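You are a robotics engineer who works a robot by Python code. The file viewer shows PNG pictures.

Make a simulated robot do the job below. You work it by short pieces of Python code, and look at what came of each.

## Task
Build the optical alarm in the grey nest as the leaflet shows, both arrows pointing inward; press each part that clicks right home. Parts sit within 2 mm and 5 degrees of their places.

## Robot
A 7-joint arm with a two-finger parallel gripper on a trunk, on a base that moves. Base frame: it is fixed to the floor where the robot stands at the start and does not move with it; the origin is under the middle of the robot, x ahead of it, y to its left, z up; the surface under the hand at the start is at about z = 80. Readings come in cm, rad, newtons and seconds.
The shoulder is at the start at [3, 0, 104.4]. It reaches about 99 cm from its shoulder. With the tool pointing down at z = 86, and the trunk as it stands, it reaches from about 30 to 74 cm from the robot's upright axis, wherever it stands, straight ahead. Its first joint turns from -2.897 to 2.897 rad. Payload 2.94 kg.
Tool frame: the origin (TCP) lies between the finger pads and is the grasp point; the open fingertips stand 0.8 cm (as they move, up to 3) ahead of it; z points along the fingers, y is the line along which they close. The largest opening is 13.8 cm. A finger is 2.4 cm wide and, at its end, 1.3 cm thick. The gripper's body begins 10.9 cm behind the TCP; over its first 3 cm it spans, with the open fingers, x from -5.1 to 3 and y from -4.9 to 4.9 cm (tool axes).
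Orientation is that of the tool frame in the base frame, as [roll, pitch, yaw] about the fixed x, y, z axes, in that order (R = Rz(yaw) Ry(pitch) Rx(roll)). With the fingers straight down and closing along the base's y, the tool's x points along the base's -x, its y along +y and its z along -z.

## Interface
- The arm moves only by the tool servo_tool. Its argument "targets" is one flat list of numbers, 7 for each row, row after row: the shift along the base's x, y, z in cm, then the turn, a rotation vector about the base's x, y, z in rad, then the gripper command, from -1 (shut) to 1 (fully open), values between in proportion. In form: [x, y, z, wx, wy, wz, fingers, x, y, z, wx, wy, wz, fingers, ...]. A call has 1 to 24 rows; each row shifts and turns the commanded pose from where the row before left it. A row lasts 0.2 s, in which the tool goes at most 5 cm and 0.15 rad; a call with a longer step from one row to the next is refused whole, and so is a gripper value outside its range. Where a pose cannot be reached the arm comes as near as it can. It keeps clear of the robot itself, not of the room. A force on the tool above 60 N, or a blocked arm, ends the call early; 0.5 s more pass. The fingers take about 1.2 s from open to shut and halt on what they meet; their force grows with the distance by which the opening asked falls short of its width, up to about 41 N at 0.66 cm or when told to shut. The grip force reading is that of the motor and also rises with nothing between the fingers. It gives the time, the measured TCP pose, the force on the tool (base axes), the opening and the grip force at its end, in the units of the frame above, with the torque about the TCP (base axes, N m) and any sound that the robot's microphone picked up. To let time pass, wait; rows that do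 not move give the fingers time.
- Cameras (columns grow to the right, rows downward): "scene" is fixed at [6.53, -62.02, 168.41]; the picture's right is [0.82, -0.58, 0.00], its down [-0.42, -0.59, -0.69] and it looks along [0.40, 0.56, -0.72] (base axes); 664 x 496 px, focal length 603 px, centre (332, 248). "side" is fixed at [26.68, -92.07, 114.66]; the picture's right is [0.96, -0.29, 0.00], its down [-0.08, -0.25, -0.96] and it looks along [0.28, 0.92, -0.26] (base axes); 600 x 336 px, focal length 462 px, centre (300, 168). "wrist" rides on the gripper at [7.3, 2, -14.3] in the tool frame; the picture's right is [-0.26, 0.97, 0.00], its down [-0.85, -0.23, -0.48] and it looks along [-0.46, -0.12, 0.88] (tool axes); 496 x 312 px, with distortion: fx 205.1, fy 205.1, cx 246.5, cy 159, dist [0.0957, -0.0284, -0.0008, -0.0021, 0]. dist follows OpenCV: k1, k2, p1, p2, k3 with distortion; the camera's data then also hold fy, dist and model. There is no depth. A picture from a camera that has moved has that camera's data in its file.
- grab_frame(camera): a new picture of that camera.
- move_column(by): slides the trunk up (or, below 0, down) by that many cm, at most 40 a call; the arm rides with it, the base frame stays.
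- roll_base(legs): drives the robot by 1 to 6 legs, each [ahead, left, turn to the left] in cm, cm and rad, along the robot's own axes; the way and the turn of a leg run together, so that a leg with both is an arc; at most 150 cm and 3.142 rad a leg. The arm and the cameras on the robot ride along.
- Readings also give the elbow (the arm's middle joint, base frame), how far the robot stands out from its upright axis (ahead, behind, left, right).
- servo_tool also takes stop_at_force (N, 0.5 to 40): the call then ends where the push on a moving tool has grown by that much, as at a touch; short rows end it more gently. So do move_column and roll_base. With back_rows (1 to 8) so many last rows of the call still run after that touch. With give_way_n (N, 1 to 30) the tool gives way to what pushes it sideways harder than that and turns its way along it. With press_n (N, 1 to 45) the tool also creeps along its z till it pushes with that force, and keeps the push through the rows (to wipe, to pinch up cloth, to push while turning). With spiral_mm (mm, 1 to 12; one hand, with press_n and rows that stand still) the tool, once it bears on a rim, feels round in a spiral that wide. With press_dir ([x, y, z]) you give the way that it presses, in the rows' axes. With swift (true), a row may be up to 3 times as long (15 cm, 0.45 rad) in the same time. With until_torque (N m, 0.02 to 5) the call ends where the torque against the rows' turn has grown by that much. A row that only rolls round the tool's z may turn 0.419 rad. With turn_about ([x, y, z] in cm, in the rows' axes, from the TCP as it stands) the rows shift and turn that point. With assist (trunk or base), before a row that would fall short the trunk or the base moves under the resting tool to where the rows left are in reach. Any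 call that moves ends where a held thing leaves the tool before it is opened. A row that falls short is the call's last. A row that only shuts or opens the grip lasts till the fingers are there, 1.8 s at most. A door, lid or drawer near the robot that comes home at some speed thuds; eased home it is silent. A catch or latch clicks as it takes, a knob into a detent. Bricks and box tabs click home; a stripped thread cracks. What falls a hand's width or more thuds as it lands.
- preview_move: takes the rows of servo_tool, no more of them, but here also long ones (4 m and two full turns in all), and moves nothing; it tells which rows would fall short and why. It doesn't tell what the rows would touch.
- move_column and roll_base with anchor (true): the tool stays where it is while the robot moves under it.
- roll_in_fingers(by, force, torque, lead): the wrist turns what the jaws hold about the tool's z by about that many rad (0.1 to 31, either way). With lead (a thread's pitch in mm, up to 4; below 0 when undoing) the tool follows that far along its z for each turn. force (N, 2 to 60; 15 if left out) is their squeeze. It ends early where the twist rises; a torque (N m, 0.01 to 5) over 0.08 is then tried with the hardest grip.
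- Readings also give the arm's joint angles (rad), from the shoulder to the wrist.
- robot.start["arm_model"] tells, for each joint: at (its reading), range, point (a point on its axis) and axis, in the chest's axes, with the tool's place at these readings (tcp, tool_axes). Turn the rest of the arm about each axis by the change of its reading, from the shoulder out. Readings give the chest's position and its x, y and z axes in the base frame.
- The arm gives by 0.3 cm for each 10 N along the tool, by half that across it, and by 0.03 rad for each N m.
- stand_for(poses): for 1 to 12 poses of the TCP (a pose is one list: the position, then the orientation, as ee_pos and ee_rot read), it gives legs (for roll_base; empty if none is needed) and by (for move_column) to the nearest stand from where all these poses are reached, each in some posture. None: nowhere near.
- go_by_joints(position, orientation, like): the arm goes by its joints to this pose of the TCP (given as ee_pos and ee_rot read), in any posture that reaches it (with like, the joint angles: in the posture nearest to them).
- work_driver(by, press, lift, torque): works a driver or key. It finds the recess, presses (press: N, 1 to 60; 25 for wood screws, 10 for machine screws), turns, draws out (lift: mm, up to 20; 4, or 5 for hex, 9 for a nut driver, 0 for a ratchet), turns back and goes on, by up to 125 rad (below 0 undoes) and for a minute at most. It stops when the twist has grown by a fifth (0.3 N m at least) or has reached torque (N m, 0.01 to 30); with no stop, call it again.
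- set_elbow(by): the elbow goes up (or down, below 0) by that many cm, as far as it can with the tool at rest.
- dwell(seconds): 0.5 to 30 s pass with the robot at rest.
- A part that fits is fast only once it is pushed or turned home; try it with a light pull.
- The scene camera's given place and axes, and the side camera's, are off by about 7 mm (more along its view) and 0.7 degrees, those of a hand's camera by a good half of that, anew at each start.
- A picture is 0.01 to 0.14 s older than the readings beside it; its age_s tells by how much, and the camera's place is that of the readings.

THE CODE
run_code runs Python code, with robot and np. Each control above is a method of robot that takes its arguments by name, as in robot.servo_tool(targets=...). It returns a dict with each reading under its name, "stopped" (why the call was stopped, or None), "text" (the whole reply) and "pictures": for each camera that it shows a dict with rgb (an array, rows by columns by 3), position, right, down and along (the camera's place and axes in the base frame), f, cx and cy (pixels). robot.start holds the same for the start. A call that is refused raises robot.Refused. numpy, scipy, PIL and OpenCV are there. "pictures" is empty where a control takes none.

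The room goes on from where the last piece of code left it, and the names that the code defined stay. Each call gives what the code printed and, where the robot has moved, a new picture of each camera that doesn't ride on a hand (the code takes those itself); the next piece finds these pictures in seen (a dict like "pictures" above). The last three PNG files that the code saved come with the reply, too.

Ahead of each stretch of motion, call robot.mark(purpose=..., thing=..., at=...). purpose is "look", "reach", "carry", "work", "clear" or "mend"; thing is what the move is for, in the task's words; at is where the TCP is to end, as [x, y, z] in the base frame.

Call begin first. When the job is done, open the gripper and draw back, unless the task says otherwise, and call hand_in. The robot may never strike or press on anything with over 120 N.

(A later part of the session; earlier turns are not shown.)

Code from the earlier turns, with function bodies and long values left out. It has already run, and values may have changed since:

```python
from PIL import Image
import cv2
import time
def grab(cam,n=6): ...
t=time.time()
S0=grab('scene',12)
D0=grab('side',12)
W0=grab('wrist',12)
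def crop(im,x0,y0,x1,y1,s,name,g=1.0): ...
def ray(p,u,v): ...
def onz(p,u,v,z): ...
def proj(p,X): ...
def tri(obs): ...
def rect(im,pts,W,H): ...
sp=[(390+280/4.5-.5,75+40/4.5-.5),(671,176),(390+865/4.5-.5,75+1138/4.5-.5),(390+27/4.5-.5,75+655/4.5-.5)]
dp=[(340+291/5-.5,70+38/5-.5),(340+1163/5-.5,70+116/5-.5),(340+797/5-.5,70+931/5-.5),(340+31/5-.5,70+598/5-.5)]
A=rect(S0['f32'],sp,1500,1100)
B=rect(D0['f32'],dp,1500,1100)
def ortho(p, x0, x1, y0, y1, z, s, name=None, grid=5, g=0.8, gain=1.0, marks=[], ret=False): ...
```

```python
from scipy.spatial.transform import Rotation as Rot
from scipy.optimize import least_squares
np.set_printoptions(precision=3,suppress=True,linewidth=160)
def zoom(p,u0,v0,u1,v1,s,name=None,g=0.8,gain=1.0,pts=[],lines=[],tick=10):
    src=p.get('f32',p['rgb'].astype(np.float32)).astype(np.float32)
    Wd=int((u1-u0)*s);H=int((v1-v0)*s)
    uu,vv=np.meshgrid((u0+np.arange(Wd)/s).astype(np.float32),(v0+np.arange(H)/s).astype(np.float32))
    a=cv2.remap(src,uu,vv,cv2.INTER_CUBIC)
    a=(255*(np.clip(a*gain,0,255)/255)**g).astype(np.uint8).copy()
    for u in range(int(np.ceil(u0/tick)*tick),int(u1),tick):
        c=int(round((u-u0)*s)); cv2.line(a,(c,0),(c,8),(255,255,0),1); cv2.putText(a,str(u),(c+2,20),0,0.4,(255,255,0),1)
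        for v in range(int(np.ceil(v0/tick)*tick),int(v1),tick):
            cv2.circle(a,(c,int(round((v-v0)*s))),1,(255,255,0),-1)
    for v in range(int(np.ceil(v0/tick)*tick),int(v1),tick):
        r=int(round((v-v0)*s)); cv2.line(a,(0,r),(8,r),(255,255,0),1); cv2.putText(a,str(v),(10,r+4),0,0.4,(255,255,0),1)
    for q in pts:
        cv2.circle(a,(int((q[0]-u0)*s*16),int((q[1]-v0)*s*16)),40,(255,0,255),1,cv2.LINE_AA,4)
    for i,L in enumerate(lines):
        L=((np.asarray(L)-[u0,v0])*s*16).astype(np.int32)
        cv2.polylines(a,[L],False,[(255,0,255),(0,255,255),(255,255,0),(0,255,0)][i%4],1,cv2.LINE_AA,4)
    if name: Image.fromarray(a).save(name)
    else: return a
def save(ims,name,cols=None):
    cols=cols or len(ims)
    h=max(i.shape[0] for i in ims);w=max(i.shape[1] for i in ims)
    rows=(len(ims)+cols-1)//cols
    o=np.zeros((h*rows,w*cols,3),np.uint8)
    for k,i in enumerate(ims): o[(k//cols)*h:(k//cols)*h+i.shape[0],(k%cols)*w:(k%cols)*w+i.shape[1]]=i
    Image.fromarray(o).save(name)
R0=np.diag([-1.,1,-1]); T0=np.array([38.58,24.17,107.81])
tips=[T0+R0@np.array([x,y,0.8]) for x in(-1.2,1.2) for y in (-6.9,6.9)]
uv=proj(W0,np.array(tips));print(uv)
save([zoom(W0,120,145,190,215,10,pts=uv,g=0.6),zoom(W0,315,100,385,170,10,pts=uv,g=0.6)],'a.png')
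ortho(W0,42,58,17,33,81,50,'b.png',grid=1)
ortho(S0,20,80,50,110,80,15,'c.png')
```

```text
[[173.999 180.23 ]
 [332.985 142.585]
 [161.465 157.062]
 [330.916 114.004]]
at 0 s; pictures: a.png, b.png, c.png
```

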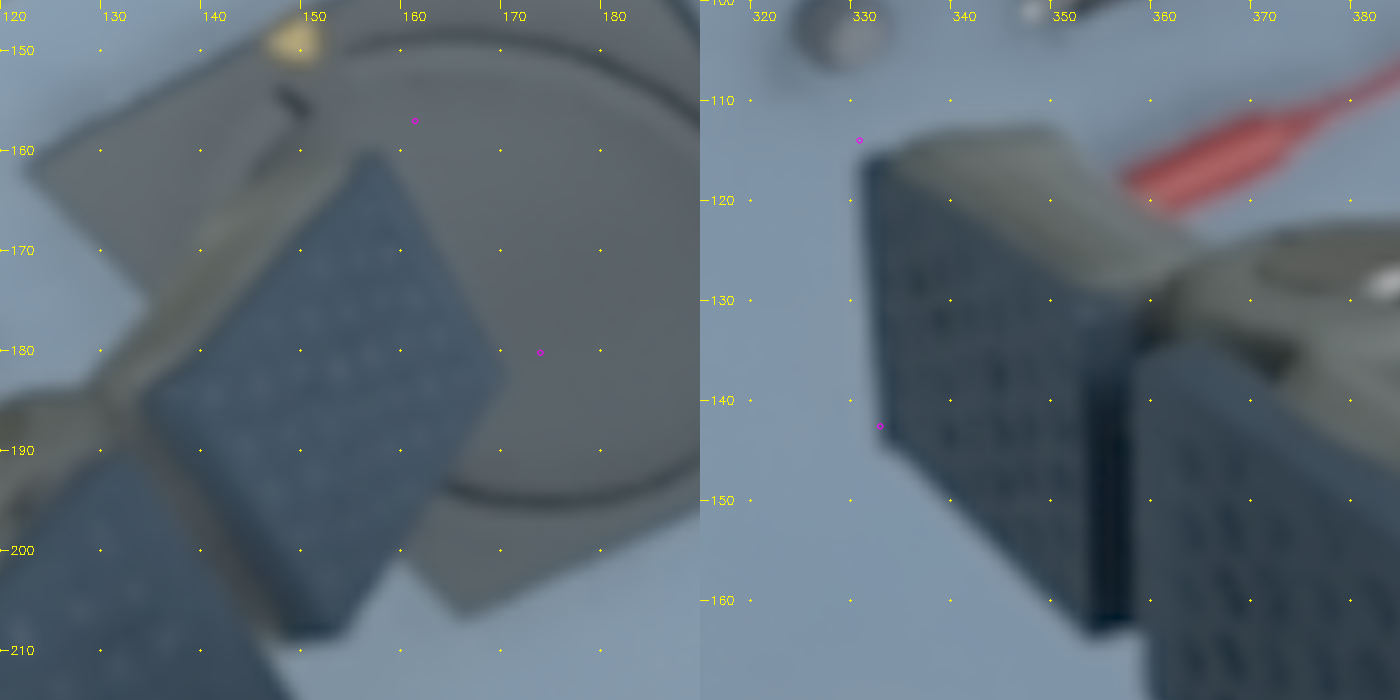

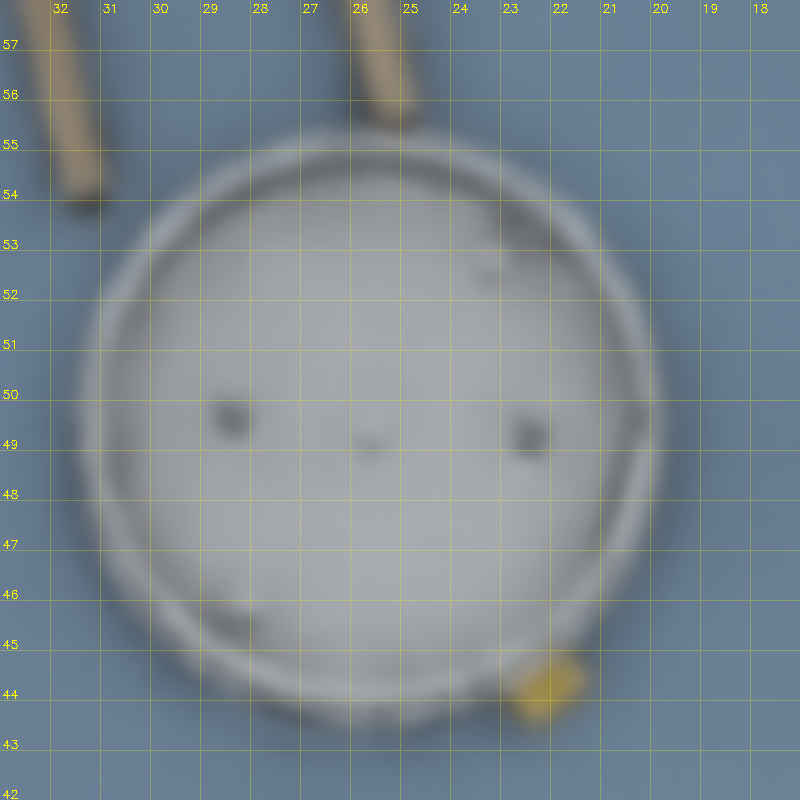

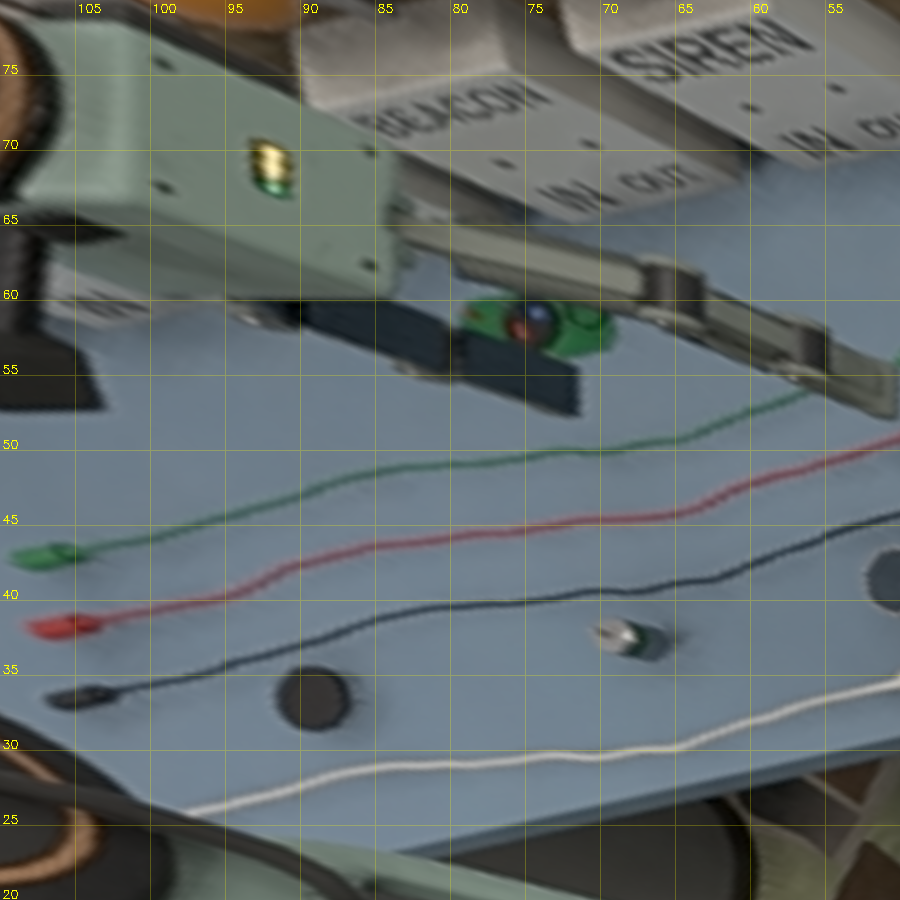

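```python
def camR(p): 
    M=np.stack([p['right'],p['down'],p['along']],1); U,_,Vt=np.linalg.svd(M); return U@Vt
Rt0=np.array([[-1.0,0.0,-0.0002],[0,1,0],[0.0002,0,-1]]).T
Rt0=Rot.from_matrix(Rt0).as_matrix()
Mg_R=Rt0.T@camR(W0); Mg_t=Rt0.T@(W0['position']-T0)
def toolpose(p):
    p=p.get('raw',p)
    R=camR(p)@Mg_R.T; return np.array(p['position'])-R@Mg_t,R
def Ryaw(deg): return Rot.from_euler('z',deg,degrees=True).as_matrix()@R0
def yawof(R): 
    e=Rot.from_matrix(R@R0.T).as_euler('zyx',degrees=True); return e
def now():
    p=robot.grab_frame(camera='wrist')['pictures']['wrist']; return toolpose(p)
def gcmd(w): return float(np.clip(2*w/13.8-1,-1,1))
state={'g':1.0,'last':robot.start}
LOG=[]
def show(r):
    state['last']=r; LOG.append({k:v for k,v in r.items() if k!='pictures'})
    skip=('joint angles','elbow','trunk travel','stands out','chest')
    print(' | '.join(l for l in r['text'].split('\n') if not l.startswith(skip)))
def path_rows(pts,Ra,Rb,g0,g1,vmax=4.2,wmax=0.135,nmin=3,rspan=(0,1),gspan=(0,1),blend=3.0):
    pts=[np.array(q,float) for q in pts]
    dense=[pts[0]]
    for i in range(1,len(pts)-1):
        a,b,c=pts[i-1],pts[i],pts[i+1]
        la,lc=np.linalg.norm(a-b),np.linalg.norm(c-b)
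        A=b+(a-b)/la*min(blend,la*0.5);C=b+(c-b)/lc*min(blend,lc*0.5)
        for t in np.linspace(0,1,12): dense.append((1-t)**2*A+2*t*(1-t)*b+t*t*C)
    dense.append(pts[-1]); dense=np.array(dense)
    s=np.r_[0,np.cumsum(np.linalg.norm(np.diff(dense,axis=0),axis=1))]; L=max(s[-1],1e-9)
    rv=Rb if np.shape(Rb)==(3,) else Rot.from_matrix(Rb@Ra.T).as_rotvec()
    for n in range(nmin,200):
        k=np.arange(n)+0.5; v=np.minimum(1,np.minimum(k,n-k)/2.5); u=np.r_[0,np.cumsum(v)]/v.sum()
        Pp=np.stack([np.interp(u*L,s,dense[:,j]) for j in range(3)],1)
        ur=np.clip((u-rspan[0])/(rspan[1]-rspan[0]),0,1); ug=np.clip((u-gspan[0])/(gspan[1]-gspan[0]),0,1)
        d=np.diff(Pp,axis=0); w=np.diff(ur)[:,None]*rv
        if np.linalg.norm(d,axis=1).max()<=vmax and np.linalg.norm(w,axis=1).max()<=wmax: break
    return np.c_[d,w,(g0+(g1-g0)*ug)[1:]]
def run(rows,**kw):
    rows=np.array(rows,float).reshape(-1,7)
    for i in range(0,len(rows),24):
        r=robot.servo_tool(targets=[round(float(x),5) for x in rows[i:i+24].ravel()],**kw)
        state['g']=float(rows[i:i+24][-1,6]); show(r)
        if r['stopped']: print('STOPPED',r['stopped']); break
    return r
def plan(pts,yaw=None,w=None,R=None,dyaw=None,**kw):
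    T,Rn=now()
    if np.ndim(pts[0])==0: pts=[pts]
    Rb=R if R is not None else (Rn if yaw is None else Ryaw(yaw))
    g1=state['g'] if w is None else gcmd(w)
    return path_rows([T]+list(pts),Rn,Rb,state['g'],g1,**kw)
def move(pts,yaw=None,w=None,R=None,opts={},**kw):
    r=run(plan(pts,yaw,w,R,**kw),**opts)
    T,Rn=now(); print('  tool',T,'yaw,tilt',yawof(Rn)); return r
def preview(rows):
    rows=np.array(rows)
    while len(rows)>24:
        if len(rows)%2: rows=np.r_[rows,[np.r_[np.zeros(6),rows[-1,6]]]]
        rows=np.c_[rows[0::2,:6]+rows[1::2,:6],rows[1::2,6]]
    r=robot.preview_move(targets=[float(x) for x in rows.ravel()]); print(r['text']); return r
V={}
def snap(name,n=8):
    p=grab('wrist',n); p['rd']={k:v for k,v in state['last'].items() if k not in('pictures','text')}; V[name]=p; return p
W0['rd']={k:v for k,v in robot.start.items() if k not in('pictures','text')}; V['start']=W0
robot.mark(purpose='reach',thing='white base of the alarm',at=[49.5,25.6,81.5])
r=move([49.5,25.6,91],yaw=34)
print(r['pictures'].keys())
p=snap('base_hi'); zoom(p,0,0,496,312,3,'a.png',tick=20)
```

```text
clock: 2.1 | ee_pos: [49.44, 25.43, 91.09] | ee_rot: [3.141, -0.001, -2.549] | ft_force: [0.5, 0.1, 0.1] | wrist_torque: [0.03, 0.0, -0.02] | opening: 13.8 | grip_force: 0.0 | joints allow a turn about the tool's z of: [3.84, -3.665] | robot x, y, heading: [0.15, 0.14, 0.001]
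  tool [49.414 25.508 91.027] yaw,tilt [33.94  -0.054  0.04 ]
dict_keys([])
at 2 s; pictures: scene, side, a.png
```

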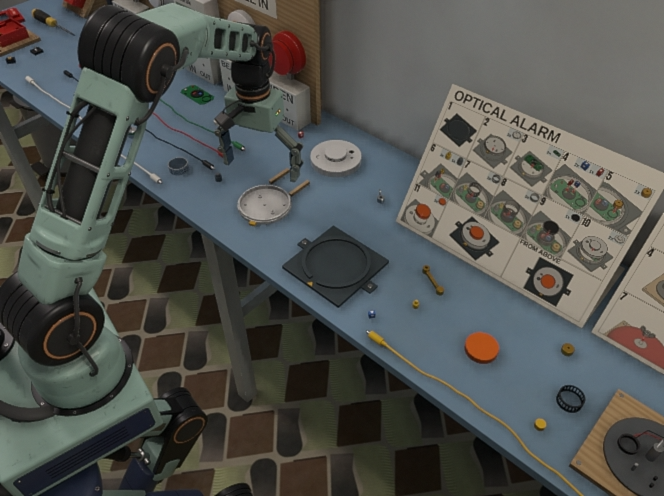

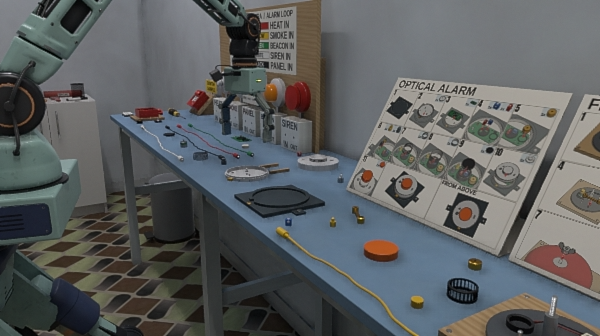

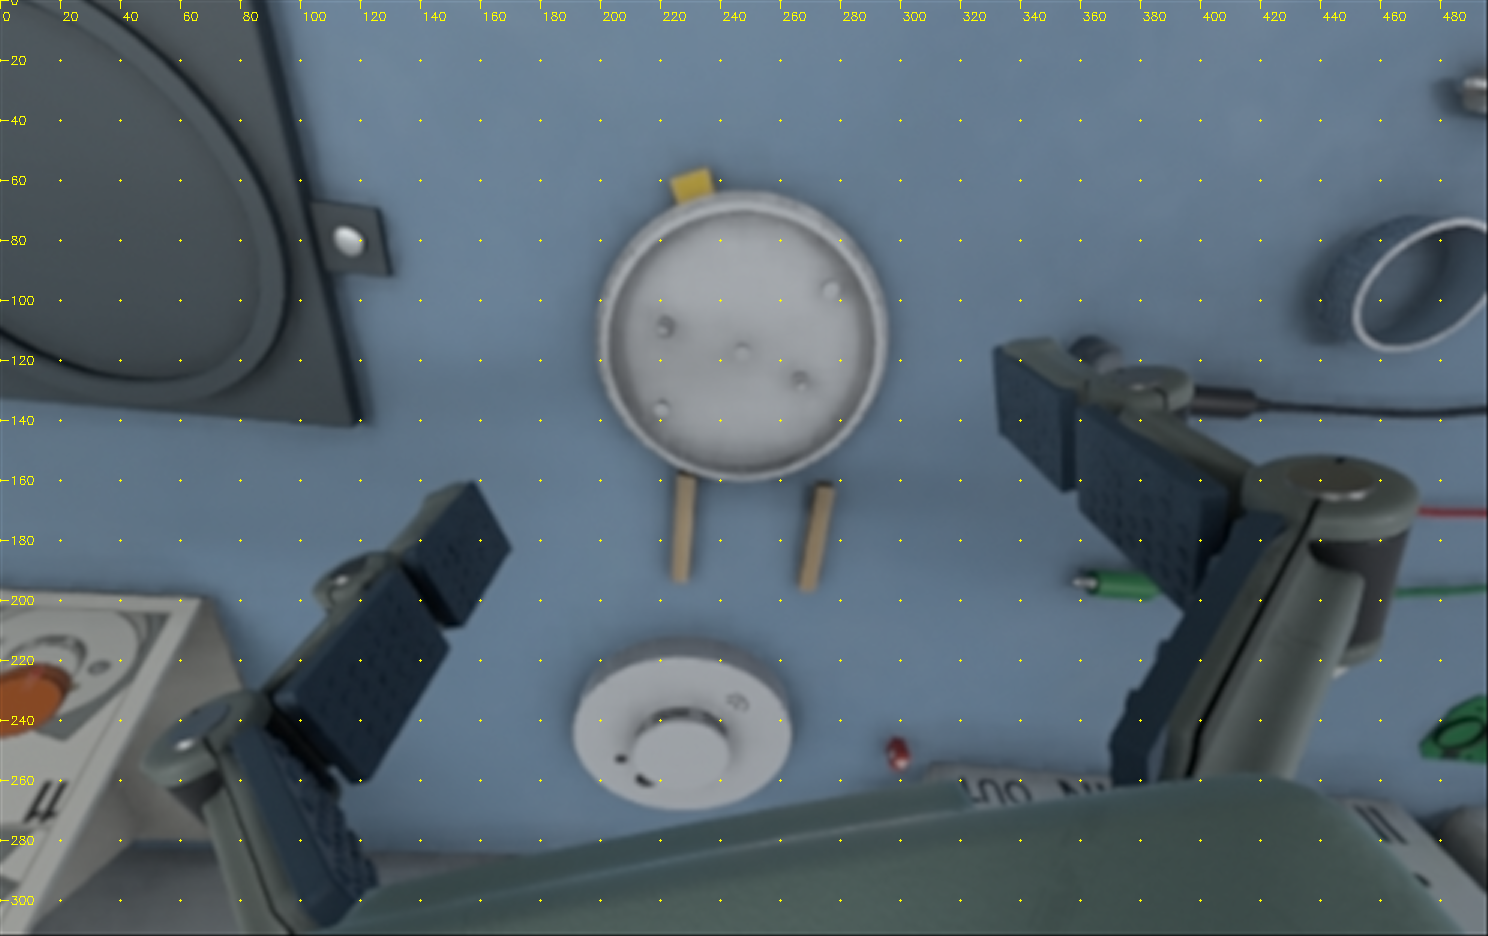

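```python
S1=grab('scene',10); D1=grab('side',10)
zoom(V['base_hi'],185,45,310,205,8,'a.png')
zoom(V['start'],225,100,335,240,9,'b.png')
save([zoom(V['start'],110,125,230,215,8,g=0.7),zoom(V['base_hi'],60,50,150,150,7,g=0.7)],'c.png')
```

```text
at 2 s; pictures: a.png, b.png, c.png
```

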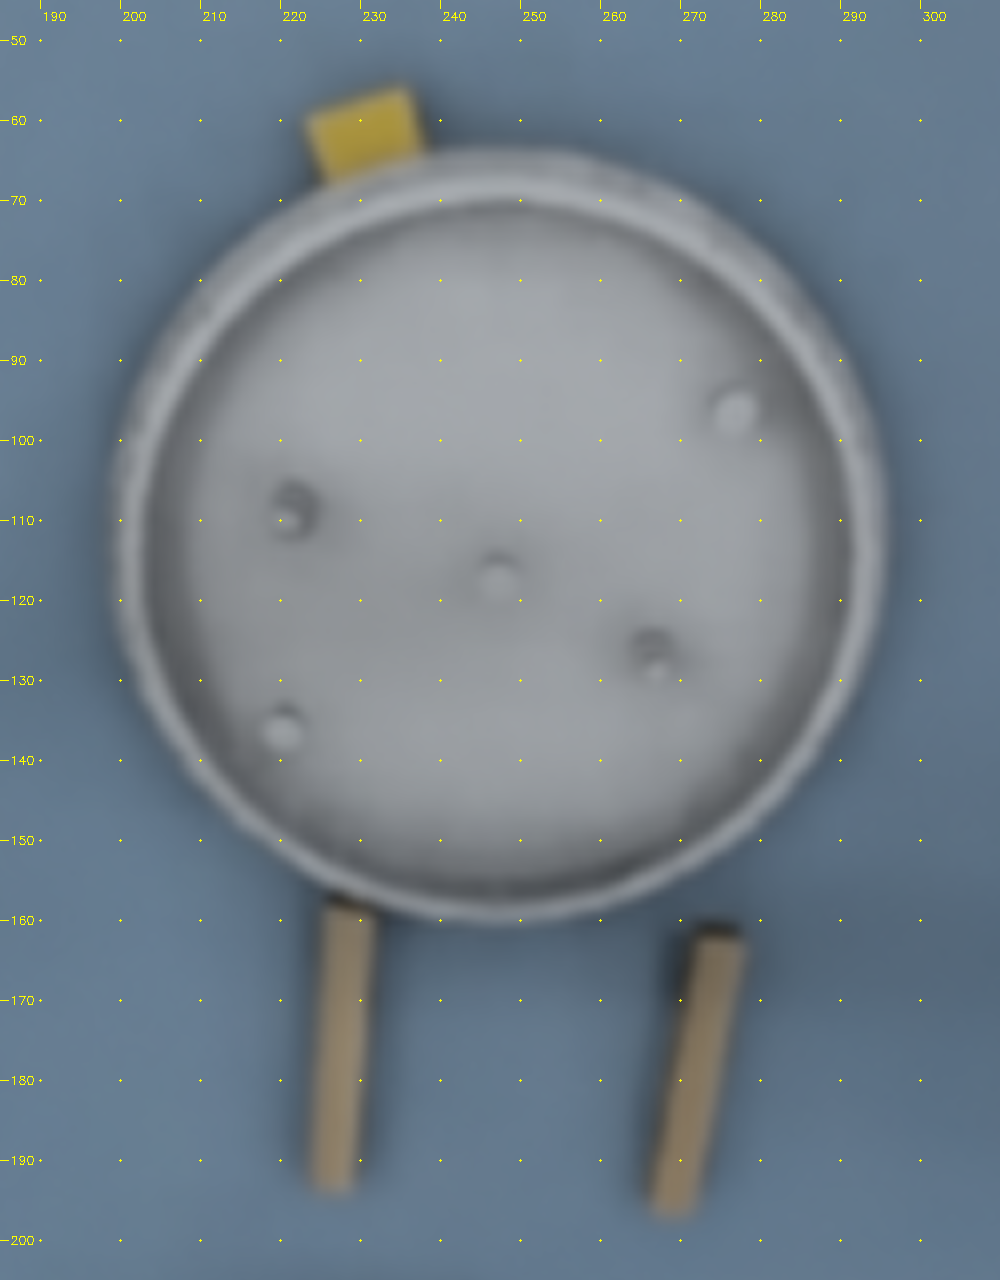

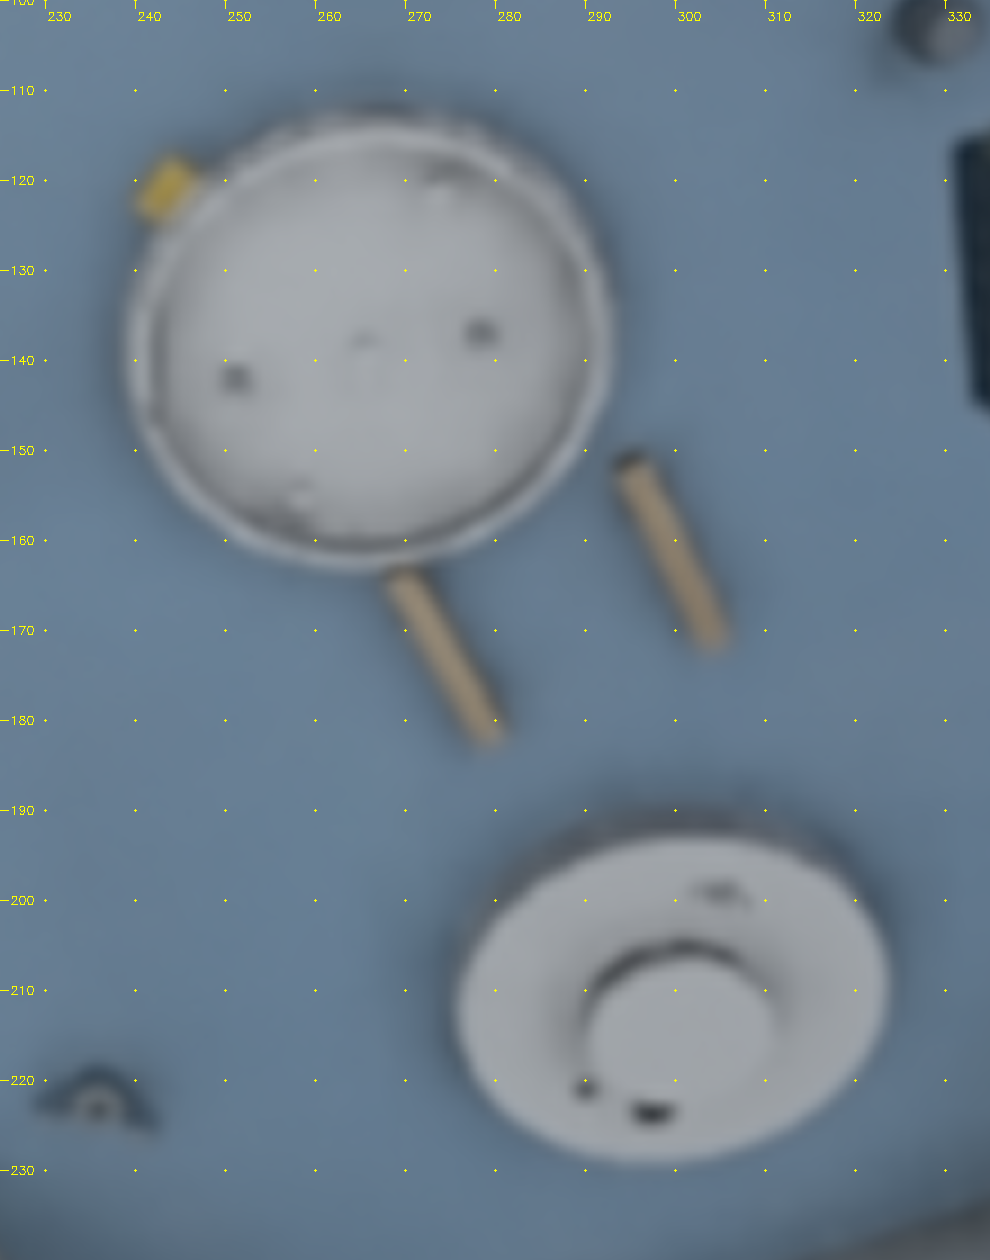

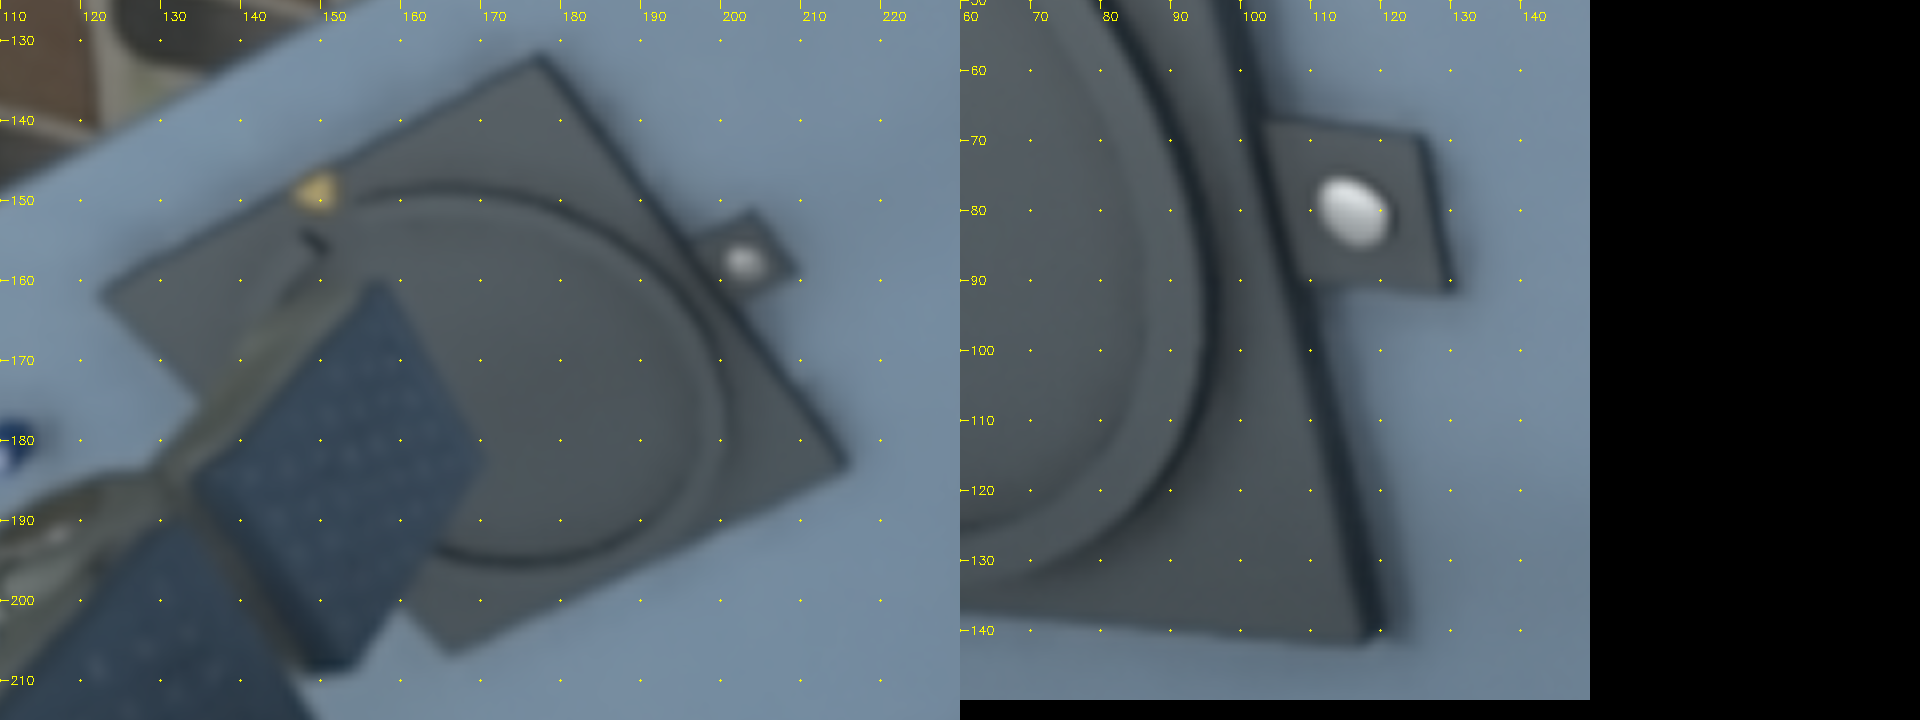

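```python
zoom(S0,228,130,398,315,7.5,'a.png',g=0.7)
zoom(D0,215,145,365,235,10,'b.png',g=0.7)
p=V['base_hi']
save([zoom(p,120,150,190,220,9,g=0.6),zoom(p,315,105,385,175,9,g=0.6),zoom(p,190,205,260,275,9),zoom(p,426,60,496,130,9)],'c.png',2)
```

```text
at 2 s; pictures: a.png, b.png, c.png
```

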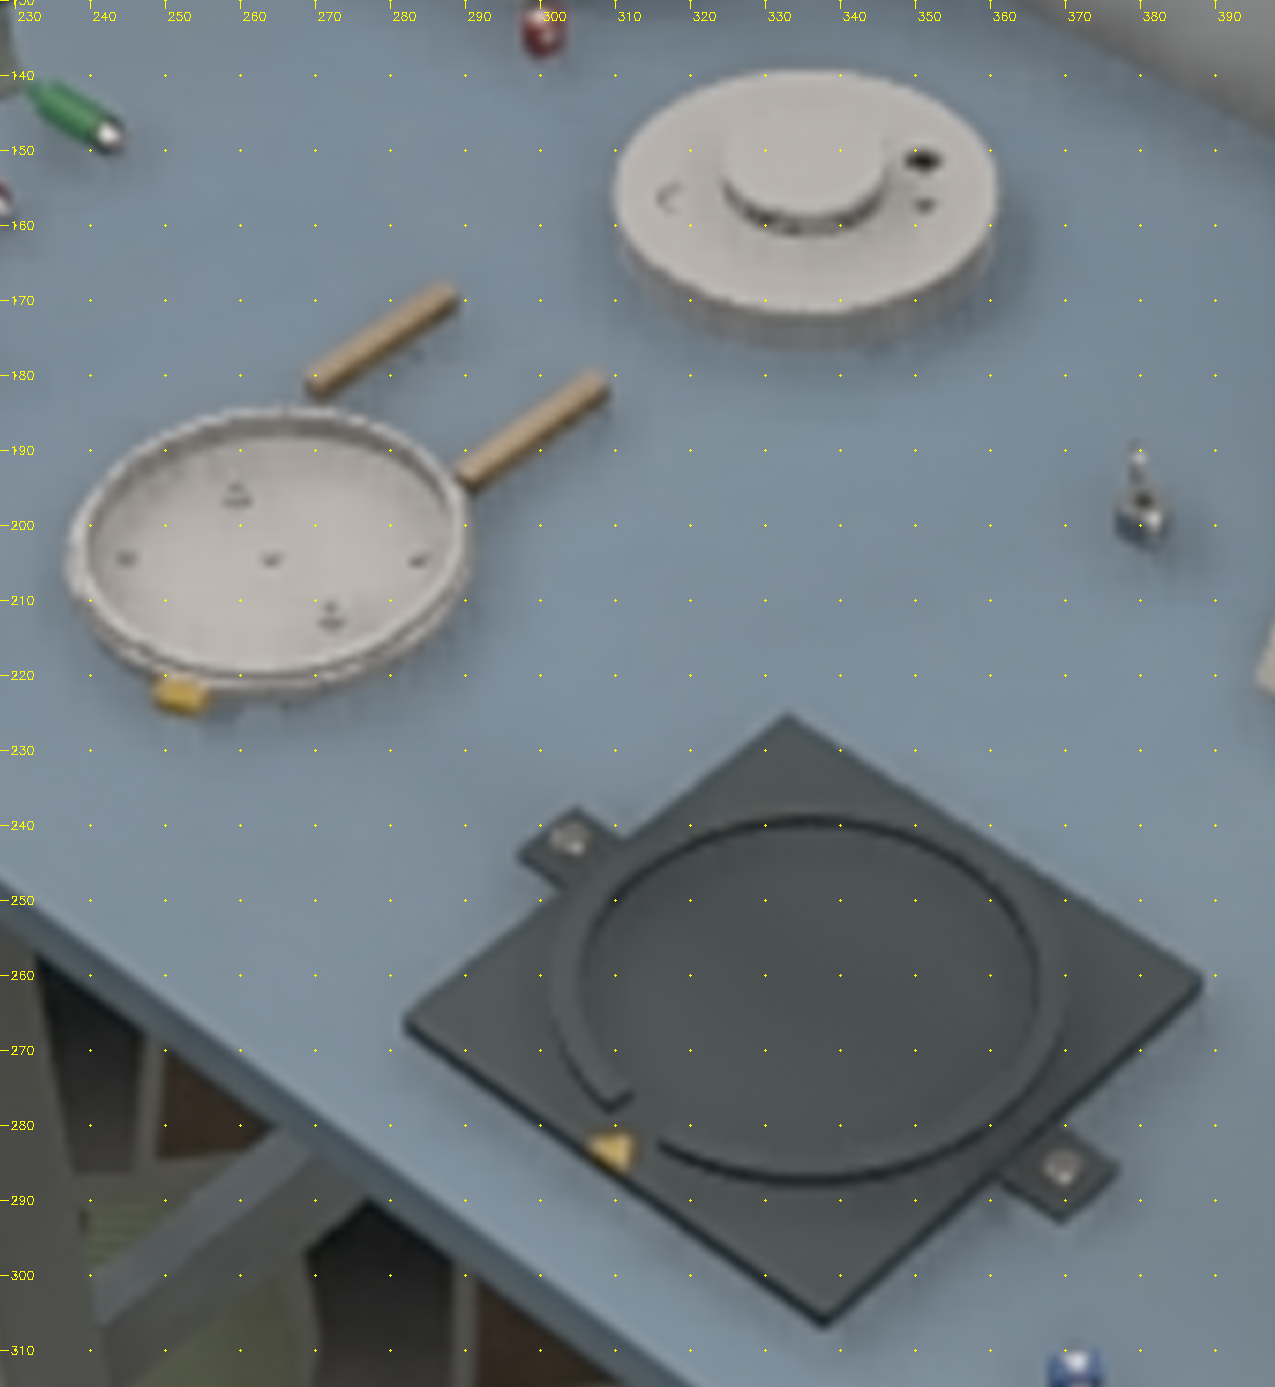

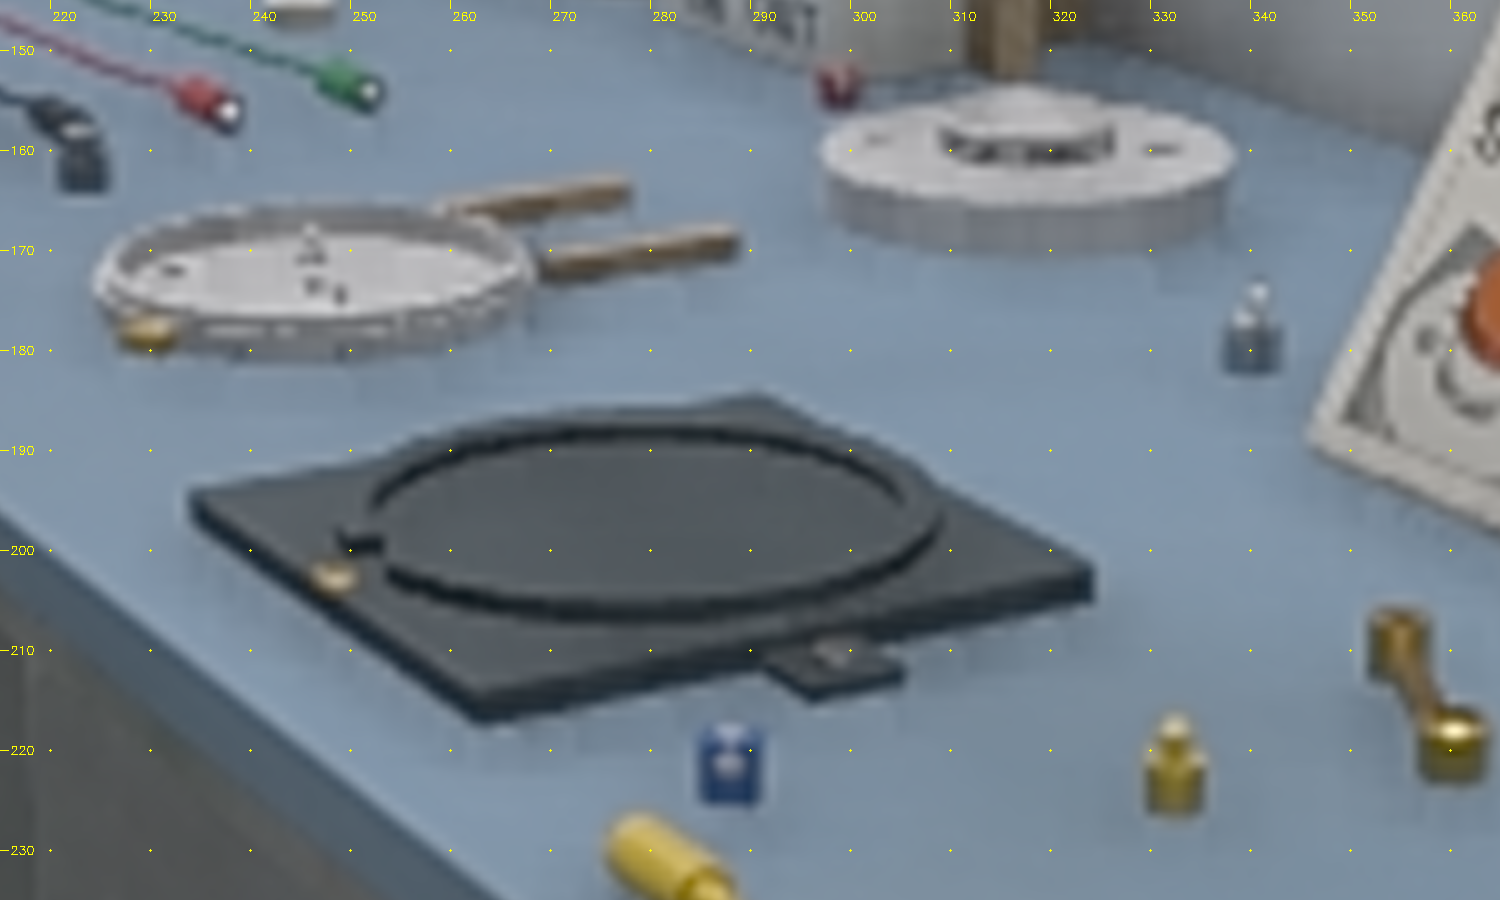

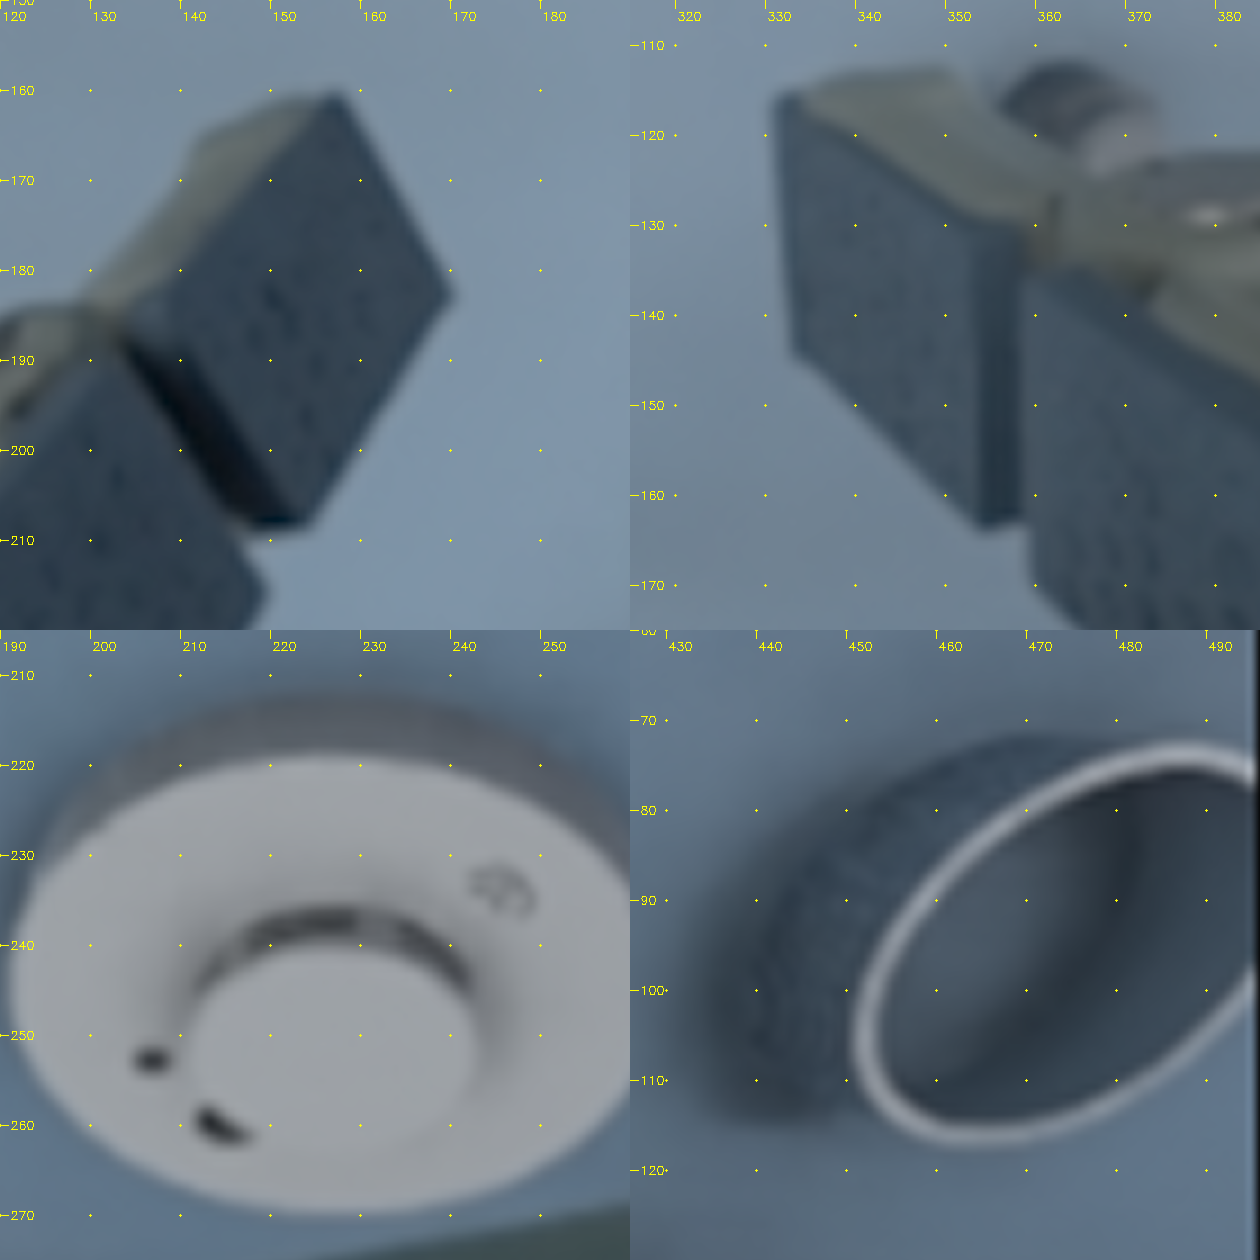

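```python
from scipy.ndimage import map_coordinates, gaussian_filter1d
V['scene']=S0; V['side']=D0
CAL={'w':np.zeros(6),'scene':np.zeros(6),'side':np.zeros(6)}
def kind(p): return 'w' if 'dist' in p else ('scene' if p['f']>550 else 'side')
def C(p,cal=None):
    if isinstance(p,str): p=V[p]
    p=p.get('raw',p)
    c=(cal or CAL)[kind(p)]
    if '_R' not in p: p['_R']=camR(p)
    R=p['_R']; R2=R@Rot.from_rotvec(c[3:]).as_matrix()
    q=dict(p); q['raw']=p; q['position']=np.array(p['position'])+R@c[:3]; q['right'],q['down'],q['along']=R2.T
    return q
def Ctool(p=None,cal=None):
    if isinstance(p,str): p=V[p]
    p=(p or W0); p=p.get('raw',p)
    c=(cal or CAL)['w']; R2=Mg_R@Rot.from_rotvec(c[3:]).as_matrix()
    q=dict(p); q['position']=Mg_t+Mg_R@c[:3]; q['right'],q['down'],q['along']=R2.T
    return q
def circ(c,r,a0=0,a1=360,n=90):
    a=np.radians(np.linspace(a0,a1,n)); return np.stack([c[0]+r*np.cos(a),c[1]+r*np.sin(a),np.full(n,c[2])],1)
def chan(p,ch=None):
    im=p['f32'] if 'f32' in p else p['rgb'].astype(float)
    return im@np.array(ch if ch is not None else [1/3,1/3,1/3])
def find_along(p,X,Xout,mode,rng=2.5,ch=None,minc=1.0):
    # mode: 'ridge','valley','up' (brighter outward),'down','abs'
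    im=chan(p,ch); uv=proj(p,X); t=np.gradient(uv,axis=0); nn=np.c_[t[:,1],-t[:,0]]; nn/=np.linalg.norm(nn,axis=1)[:,None]
    nn*=np.sign(((proj(p,Xout)-uv)*nn).sum(1))[:,None]
    s=np.arange(-rng-1,rng+1.01,0.1); out=[]
    for a,b in zip(uv,nn):
        if not(2<a[0]<im.shape[1]-3 and 2<a[1]<im.shape[0]-3): continue
        tt=np.array([-b[1],b[0]])
        pr=np.mean([map_coordinates(im,[a[1]+s*b[1]+k*tt[1],a[0]+s*b[0]+k*tt[0]],order=1,mode='nearest') for k in(-0.6,0,0.6)],0)
        g=gaussian_filter1d(pr,5,order=1,mode='nearest')*10; h=gaussian_filter1d(pr,6,order=2,mode='nearest',truncate=8)*100
        f={'ridge':-h,'valley':h,'up':g,'down':-g,'abs':abs(g)}[mode][10:-10]
        i=np.argmax(f)
        if 0<i<len(f)-1 and f[i]>minc: out.append(a+s[10+i]*b)
    return np.array(out).reshape(-1,2)
def find_circ(p,c,r,mode,a0=0,a1=360,n=60,**kw):
    return find_along(p,circ(c,r,a0,a1,n),circ(c,r+0.1,a0,a1,n),mode,**kw)
def norm_xy(p,uv):
    uv=np.asarray(uv,float).reshape(-1,2)
    if 'dist' in p:
        K=np.array([[p['f'],0,p['cx']],[0,p['fy'],p['cy']],[0,0,1]])
        return cv2.undistortPointsIter(uv[:,None,:].copy(),K,np.array(p['dist']),None,None,(3,50,1e-9))[:,0]
    return (uv-[p['cx'],p['cy']])/p['f']
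def back(p,uv,z,ax=2):
    xy=norm_xy(p,uv); d=p['along']+xy[:,:1]*p['right']+xy[:,1:]*p['down']; o=p['position']
    return o+d*((z-o[ax])/d[:,ax])[:,None]
def circ_res(p,uv,c,r):
    X=back(p,uv,c[2]); a=np.arctan2(X[:,1]-c[1],X[:,0]-c[0])
    f=lambda a: proj(p,np.stack([c[0]+r*np.cos(a),c[1]+r*np.sin(a),np.full(len(a),c[2])],1))
    u0=f(a); t=f(a+1e-3)-u0; t/=np.linalg.norm(t,axis=1)[:,None]
    return (uv-u0)[:,0]*t[:,1]-(uv-u0)[:,1]*t[:,0]
def fit_circ(obs,c,r,fixz=True,fixr=False,verbose=True):
    def un(x): return np.array([x[0],x[1],c[2] if fixz else x[2]]),(r if fixr else x[3])
    def f(x):
        cc,rr=un(x); return np.concatenate([circ_res(p,uv,cc,rr) for p,uv in obs]+[1e-4*(x-np.r_[c,r])])
    s=least_squares(f,np.r_[c,r],loss='soft_l1',f_scale=0.3); cc,rr=un(s.x)
    if verbose: print('  circle',cc,'r %.3f'%rr,'n',len(s.fun)-4,'rms %.2f'%np.sqrt(np.mean(s.fun**2)))
    return cc,rr
def track(p,c,r,mode,arcs=[(0,360)],it=3,fixz=True,fixr=False,rng=2.5,verbose=True,n=40,**kw):
    c=np.array(c,float)
    for i in range(it):
        uv=np.concatenate([find_circ(p,c,r,mode,a0,a1,max(5,int(n*(a1-a0)/360)),rng=rng if i==0 else min(rng,1.8),**kw) for a0,a1 in arcs])
        c,r=fit_circ([(p,uv)],c,r,fixz,fixr,verbose and i==it-1)
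    return c,r,uv
PTS={'nFL':{'start':(177.3,132.3),'scene':(281.7,265.6),'side':(233.8,194.4)},
'nBL':{'start':(215.8,183.6),'base_hi':(117.8,142.3),'scene':(333,225.0),'side':(290.8,184.2)},
'nBR':{'start':(166,207.2),'scene':(388.4,260.6),'side':(324.5,201.5)},
'nFR':{'start':(121.8,162.3),'scene':(337.8,305),'side':(263,214.3)},
'scrL':{'start':(203,157.7),'base_hi':(116.2,80.3),'scene':(304,241.6)},
'st1f':{'start':(279.9,182.6),'base_hi':(226.4,194.2),'scene':(308,180.2)},
'st2f':{'start':(304.5,172.3),'base_hi':(268.8,197.1),'scene':(288,168.3)},
'st2n':{'start':(295.2,151.0),'base_hi':(275.3,162.2),'scene':(269.7,181)},
'cvs':{'start':(290,221),'base_hi':(206.8,252.8),'scene':(351.2,157.3),'side':(331,159.9)},
'lfTL':{'scene':sp[0],'side':dp[0]},'lfBR':{'scene':sp[2],'side':dp[2]},'lfBL':{'scene':sp[3],'side':dp[3],'base_hi':(66.7,199.5)},
}
FING=[((1.2,-1,0),(157.8,159.7)),((-1.2,-1,0),(170.9,182.8)),((-1.2,-1,1),(154.2,208.9)),((1.2,-1,1),(139.3,187.5)),
((1.2,1,0),(330.6,115.3)),((-1.2,1,0),(333.0,144.3)),((-1.2,1,1),(353.8,164.2)),((1.2,1,1),(353.0,131.8))]
CIRC={}; PX={}; CX={}; EXTRA=[]
def BA(verbose=True):
    pn=list(PTS); cn=list(CIRC)
    x0=np.r_[CAL['w'],CAL['scene'],CAL['side'],[6.9,6.9,0.8,-2.8]]
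    for k in pn: x0=np.r_[x0,tri([(C(v),*uv) for v,uv in PTS[k].items()])[0]]
    for k in cn: x0=np.r_[x0,CX[k]]
    def f(x,rep=False):
        cal={'w':x[:6],'scene':x[6:12],'side':x[12:18]}; cams={}
        def cam(v):
            if v not in cams: cams[v]=C(v,cal)
            return cams[v]
        res=[x[:3]/0.3,x[3:6]/0.006,x[6:9]/0.8,x[9:12]/0.012,x[12:15]/0.8,x[15:18]/0.012,[(x[18]-6.9)/0.08,(x[19]-x[18])/0.08,(x[20]-0.8)/0.06]]
        ct=Ctool(None,cal)
        e=np.array([proj(ct,np.array([a[0],a[1]*x[18+a[2]],x[20+a[2]]]))-uv for a,uv in FING]); res.append(e.ravel()/0.4)
        if rep: print('fing',x[18:22],e.ravel().round(1))
        for i,k in enumerate(pn):
            X=x[22+3*i:25+3*i]; e=np.array([proj(cam(v),X)-uv for v,uv in PTS[k].items()]); res.append(e.ravel()/0.35)
            if rep: print(k,X,e.ravel().round(1))
            PX[k]=X.copy()
        o=22+3*len(pn)
        for i,k in enumerate(cn):
            c=x[o+4*i:o+4*i+4]; CX[k]=c.copy(); s=[]
            for v,uv in CIRC[k].items():
                e=circ_res(cam(v),uv,c[:3],c[3]); res.append(e/0.25*np.sqrt(min(1,10/len(e)))); s.append('%s %.2f'%(v,np.sqrt(np.mean(e**2))))
            if rep: print(k,c,s)
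        for ex in EXTRA: res.append(ex(cal))
        return np.concatenate(res)
    s=least_squares(f,x0,loss='soft_l1',f_scale=1.5,x_scale='jac')
    f(s.x,verbose); x=s.x; CAL.update({'w':x[:6],'scene':x[6:12],'side':x[12:18]})
    sd=np.sqrt(np.diag(np.linalg.inv(s.jac.T@s.jac)))
    print(CAL,'sd',sd[:6],'mount',Ctool()['position'])
BA()
```

```text
fing [ 7.042  7.135  0.801 -2.539] [ 0.3  0.1  0.   0.   0.5  0.6 -1.3 -3.8  0.2  0.3 -0.  -0.3  0.   0.5 -0.2 -0.4]
nFL [42.905  8.085 80.865] [-0.1  0.1 -0.3 -0.2  0.2  0.3]
nBL [57.547 11.508 80.999] [ 0.1  0.2  0.  -0.1 -0.3  0.1  0.4 -0.1]
nBR [60.841 -2.98  81.071] [-0.1 -0.2  0.  -0.2  0.1  0. ]
nFR [46.288 -6.382 81.055] [ 0.1 -0.1  0.3 -0.  -0.2 -0.1]
scrL [50.073 11.055 80.811] [ 0.1  0.1 -0.   0.  -0.1  0.1]
st1f [61.318 26.6   80.98 ] [-0.1 -0.2  0.  -0.   0.2 -0.2]
st2f [59.852 32.769 80.983] [ 0.  -0.5 -0.1  0.   0.1 -0.2]
st2n [54.122 31.547 80.636] [-0.   0.3  0.1  0.  -0.2  0.3]
cvs [73.483 26.78  81.911] [-0.   0.  -0.   0.2  0.2 -0.2 -1.3  0.7]
lfTL [ 83.894   9.26  106.369] [-0.2  0.1  0.2 -0.1]
lfBR [ 79.575 -35.225  80.576] [ 0.1 -0.  -0.1  0. ]
lfBL [69.326  5.25  80.727] [ 0.   0.8  0.1 -0.8  0.1  0.1]
{'w': array([ 0.106, -0.184, -0.002, -0.001,  0.002,  0.004]), 'scene': array([-0.364, -0.054, -0.767, -0.003, -0.003, -0.005]), 'side': array([ 0.403, -0.327,  0.286, -0.004,  0.009,  0.001])} sd [0.048 0.045 0.15  0.002 0.002 0.002] mount [  7.286   2.155 -14.355]
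at 2 s; pictures: none, as the robot has not moved
```

```python
FING[3]=((1.2,-1,1),(138.0,183.8))
def addcirc(name,view,c,r,mode,arcs=[(0,360)],**kw):
    cc,rr,uv=track(C(view),c,r,mode,arcs,**kw); CIRC.setdefault(name,{})[view]=uv; CX.setdefault(name,np.r_[cc,rr]); return uv
RB=[1,0,-1]; RC=[1,0,0]
ims=[]
for v in('start','base_hi','scene'):
    uv=addcirc('base_rim',v,[49.5,25.7,81.3],5.5,'ridge',ch=RC); c=uv.mean(0); h=np.ptp(uv,axis=0).max()/2+6
    ims.append(zoom(V[v],c[0]-h,c[1]-h,c[0]+h,c[1]+h,200/h,pts=uv,tick=1000))
for v in('start','base_hi','scene'):
    uv=addcirc('cover_top',v,[71,29.6,82],6,'down',ch=RC); c=uv.mean(0); h=np.ptp(uv,axis=0).max()/2+6
    ims.append(zoom(V[v],c[0]-h,c[1]-h,c[0]+h,c[1]+h,200/h,pts=uv,tick=1000))
for v in('start','base_hi','scene'):
    uv=addcirc('mesh_top',v,[39.3,47.8,82],2.2,'ridge',ch=RC,rng=4 if v=='base_hi' else 2); c=uv.mean(0); h=np.ptp(uv,axis=0).max()/2+6
    ims.append(zoom(V[v],c[0]-h,c[1]-h,c[0]+h,c[1]+h,200/h,pts=uv,tick=1000))
save(ims,'a.png',3)
BA()
```

```text
circle [49.435 25.834 81.3  ] r 5.504 n 40 rms 0.15
  circle [49.366 25.827 81.3  ] r 5.465 n 40 rms 0.10
  circle [49.37  25.836 81.3  ] r 5.449 n 40 rms 0.22
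  circle [70.893 29.68  82.   ] r 5.997 n 40 rms 0.08
  circle [70.758 29.629 82.   ] r 5.969 n 40 rms 0.18
  circle [70.835 29.485 82.   ] r 5.979 n 40 rms 0.14
  circle [39.4   48.188 82.   ] r 2.176 n 40 rms 0.09
  circle [39.39  47.925 82.   ] r 2.162 n 30 rms 0.06
  circle [39.329 47.816 82.   ] r 2.198 n 40 rms 0.14
fing [ 6.983  7.083  0.797 -2.508] [ 0.2 -0.   0.   0.1  0.4  0.6 -0.3 -0.4  0.2  0.1  0.  -0.1  0.1  0.5 -0.2 -0.9]
nFL [42.919  8.02  80.688] [-0.1  0.2 -0.4 -0.1  0.1  0.2]
nBL [57.614 11.468 80.81 ] [ 0.2  0.5  0.  -0.3 -0.2  0.1  0.4 -0.1]
nBR [60.904 -3.056 80.872] [-0.1  0.  -0.1 -0.1  0.   0.1]
nFR [46.324 -6.48  80.878] [ 0.1  0.1  0.1  0.1 -0.2 -0.1]
scrL [50.13  11.007 80.622] [ 0.2  0.4 -0.  -0.1 -0.1  0.1]
st1f [61.334 26.585 80.816] [ 0.   0.  -0.  -0.2  0.1 -0.2]
st2f [59.838 32.732 80.863] [ 0.1 -0.3 -0.2 -0.1  0.1 -0.3]
st2n [54.129 31.521 80.507] [ 0.1  0.6  0.  -0.1 -0.2  0.2]
cvs [73.494 26.764 81.727] [ 0.1  0.3 -0.1  0.   0.2 -0.1 -1.5  0.7]
lfTL [ 84.006   9.189 106.237] [-0.2  0.1  0.3 -0.1]
lfBR [ 79.721 -35.353  80.385] [ 0.1 -0.  -0.1  0. ]
lfBL [69.419  5.209 80.553] [ 0.1  0.6  0.1 -0.9  0.1  0. ]
base_rim [49.412 25.823 81.129  5.474] ['start 0.22', 'base_hi 0.12', 'scene 0.25']
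cover_top [70.986 29.662 81.652  6.   ] ['start 0.09', 'base_hi 0.19', 'scene 0.14']
mesh_top [39.406 48.313 81.485  2.195] ['start 0.25', 'base_hi 0.16', 'scene 0.16']
{'w': array([ 0.136, -0.133,  0.144,  0.002,  0.   ,  0.003]), 'scene': array([ 0.091, -0.058, -0.935, -0.004, -0.007, -0.005]), 'side': array([ 0.495, -0.212,  0.039, -0.005,  0.009,  0.001])} sd [0.032 0.038 0.127 0.001 0.001 0.002] mount [  7.168   2.153 -14.251]
at 2 s; pictures: a.png
```

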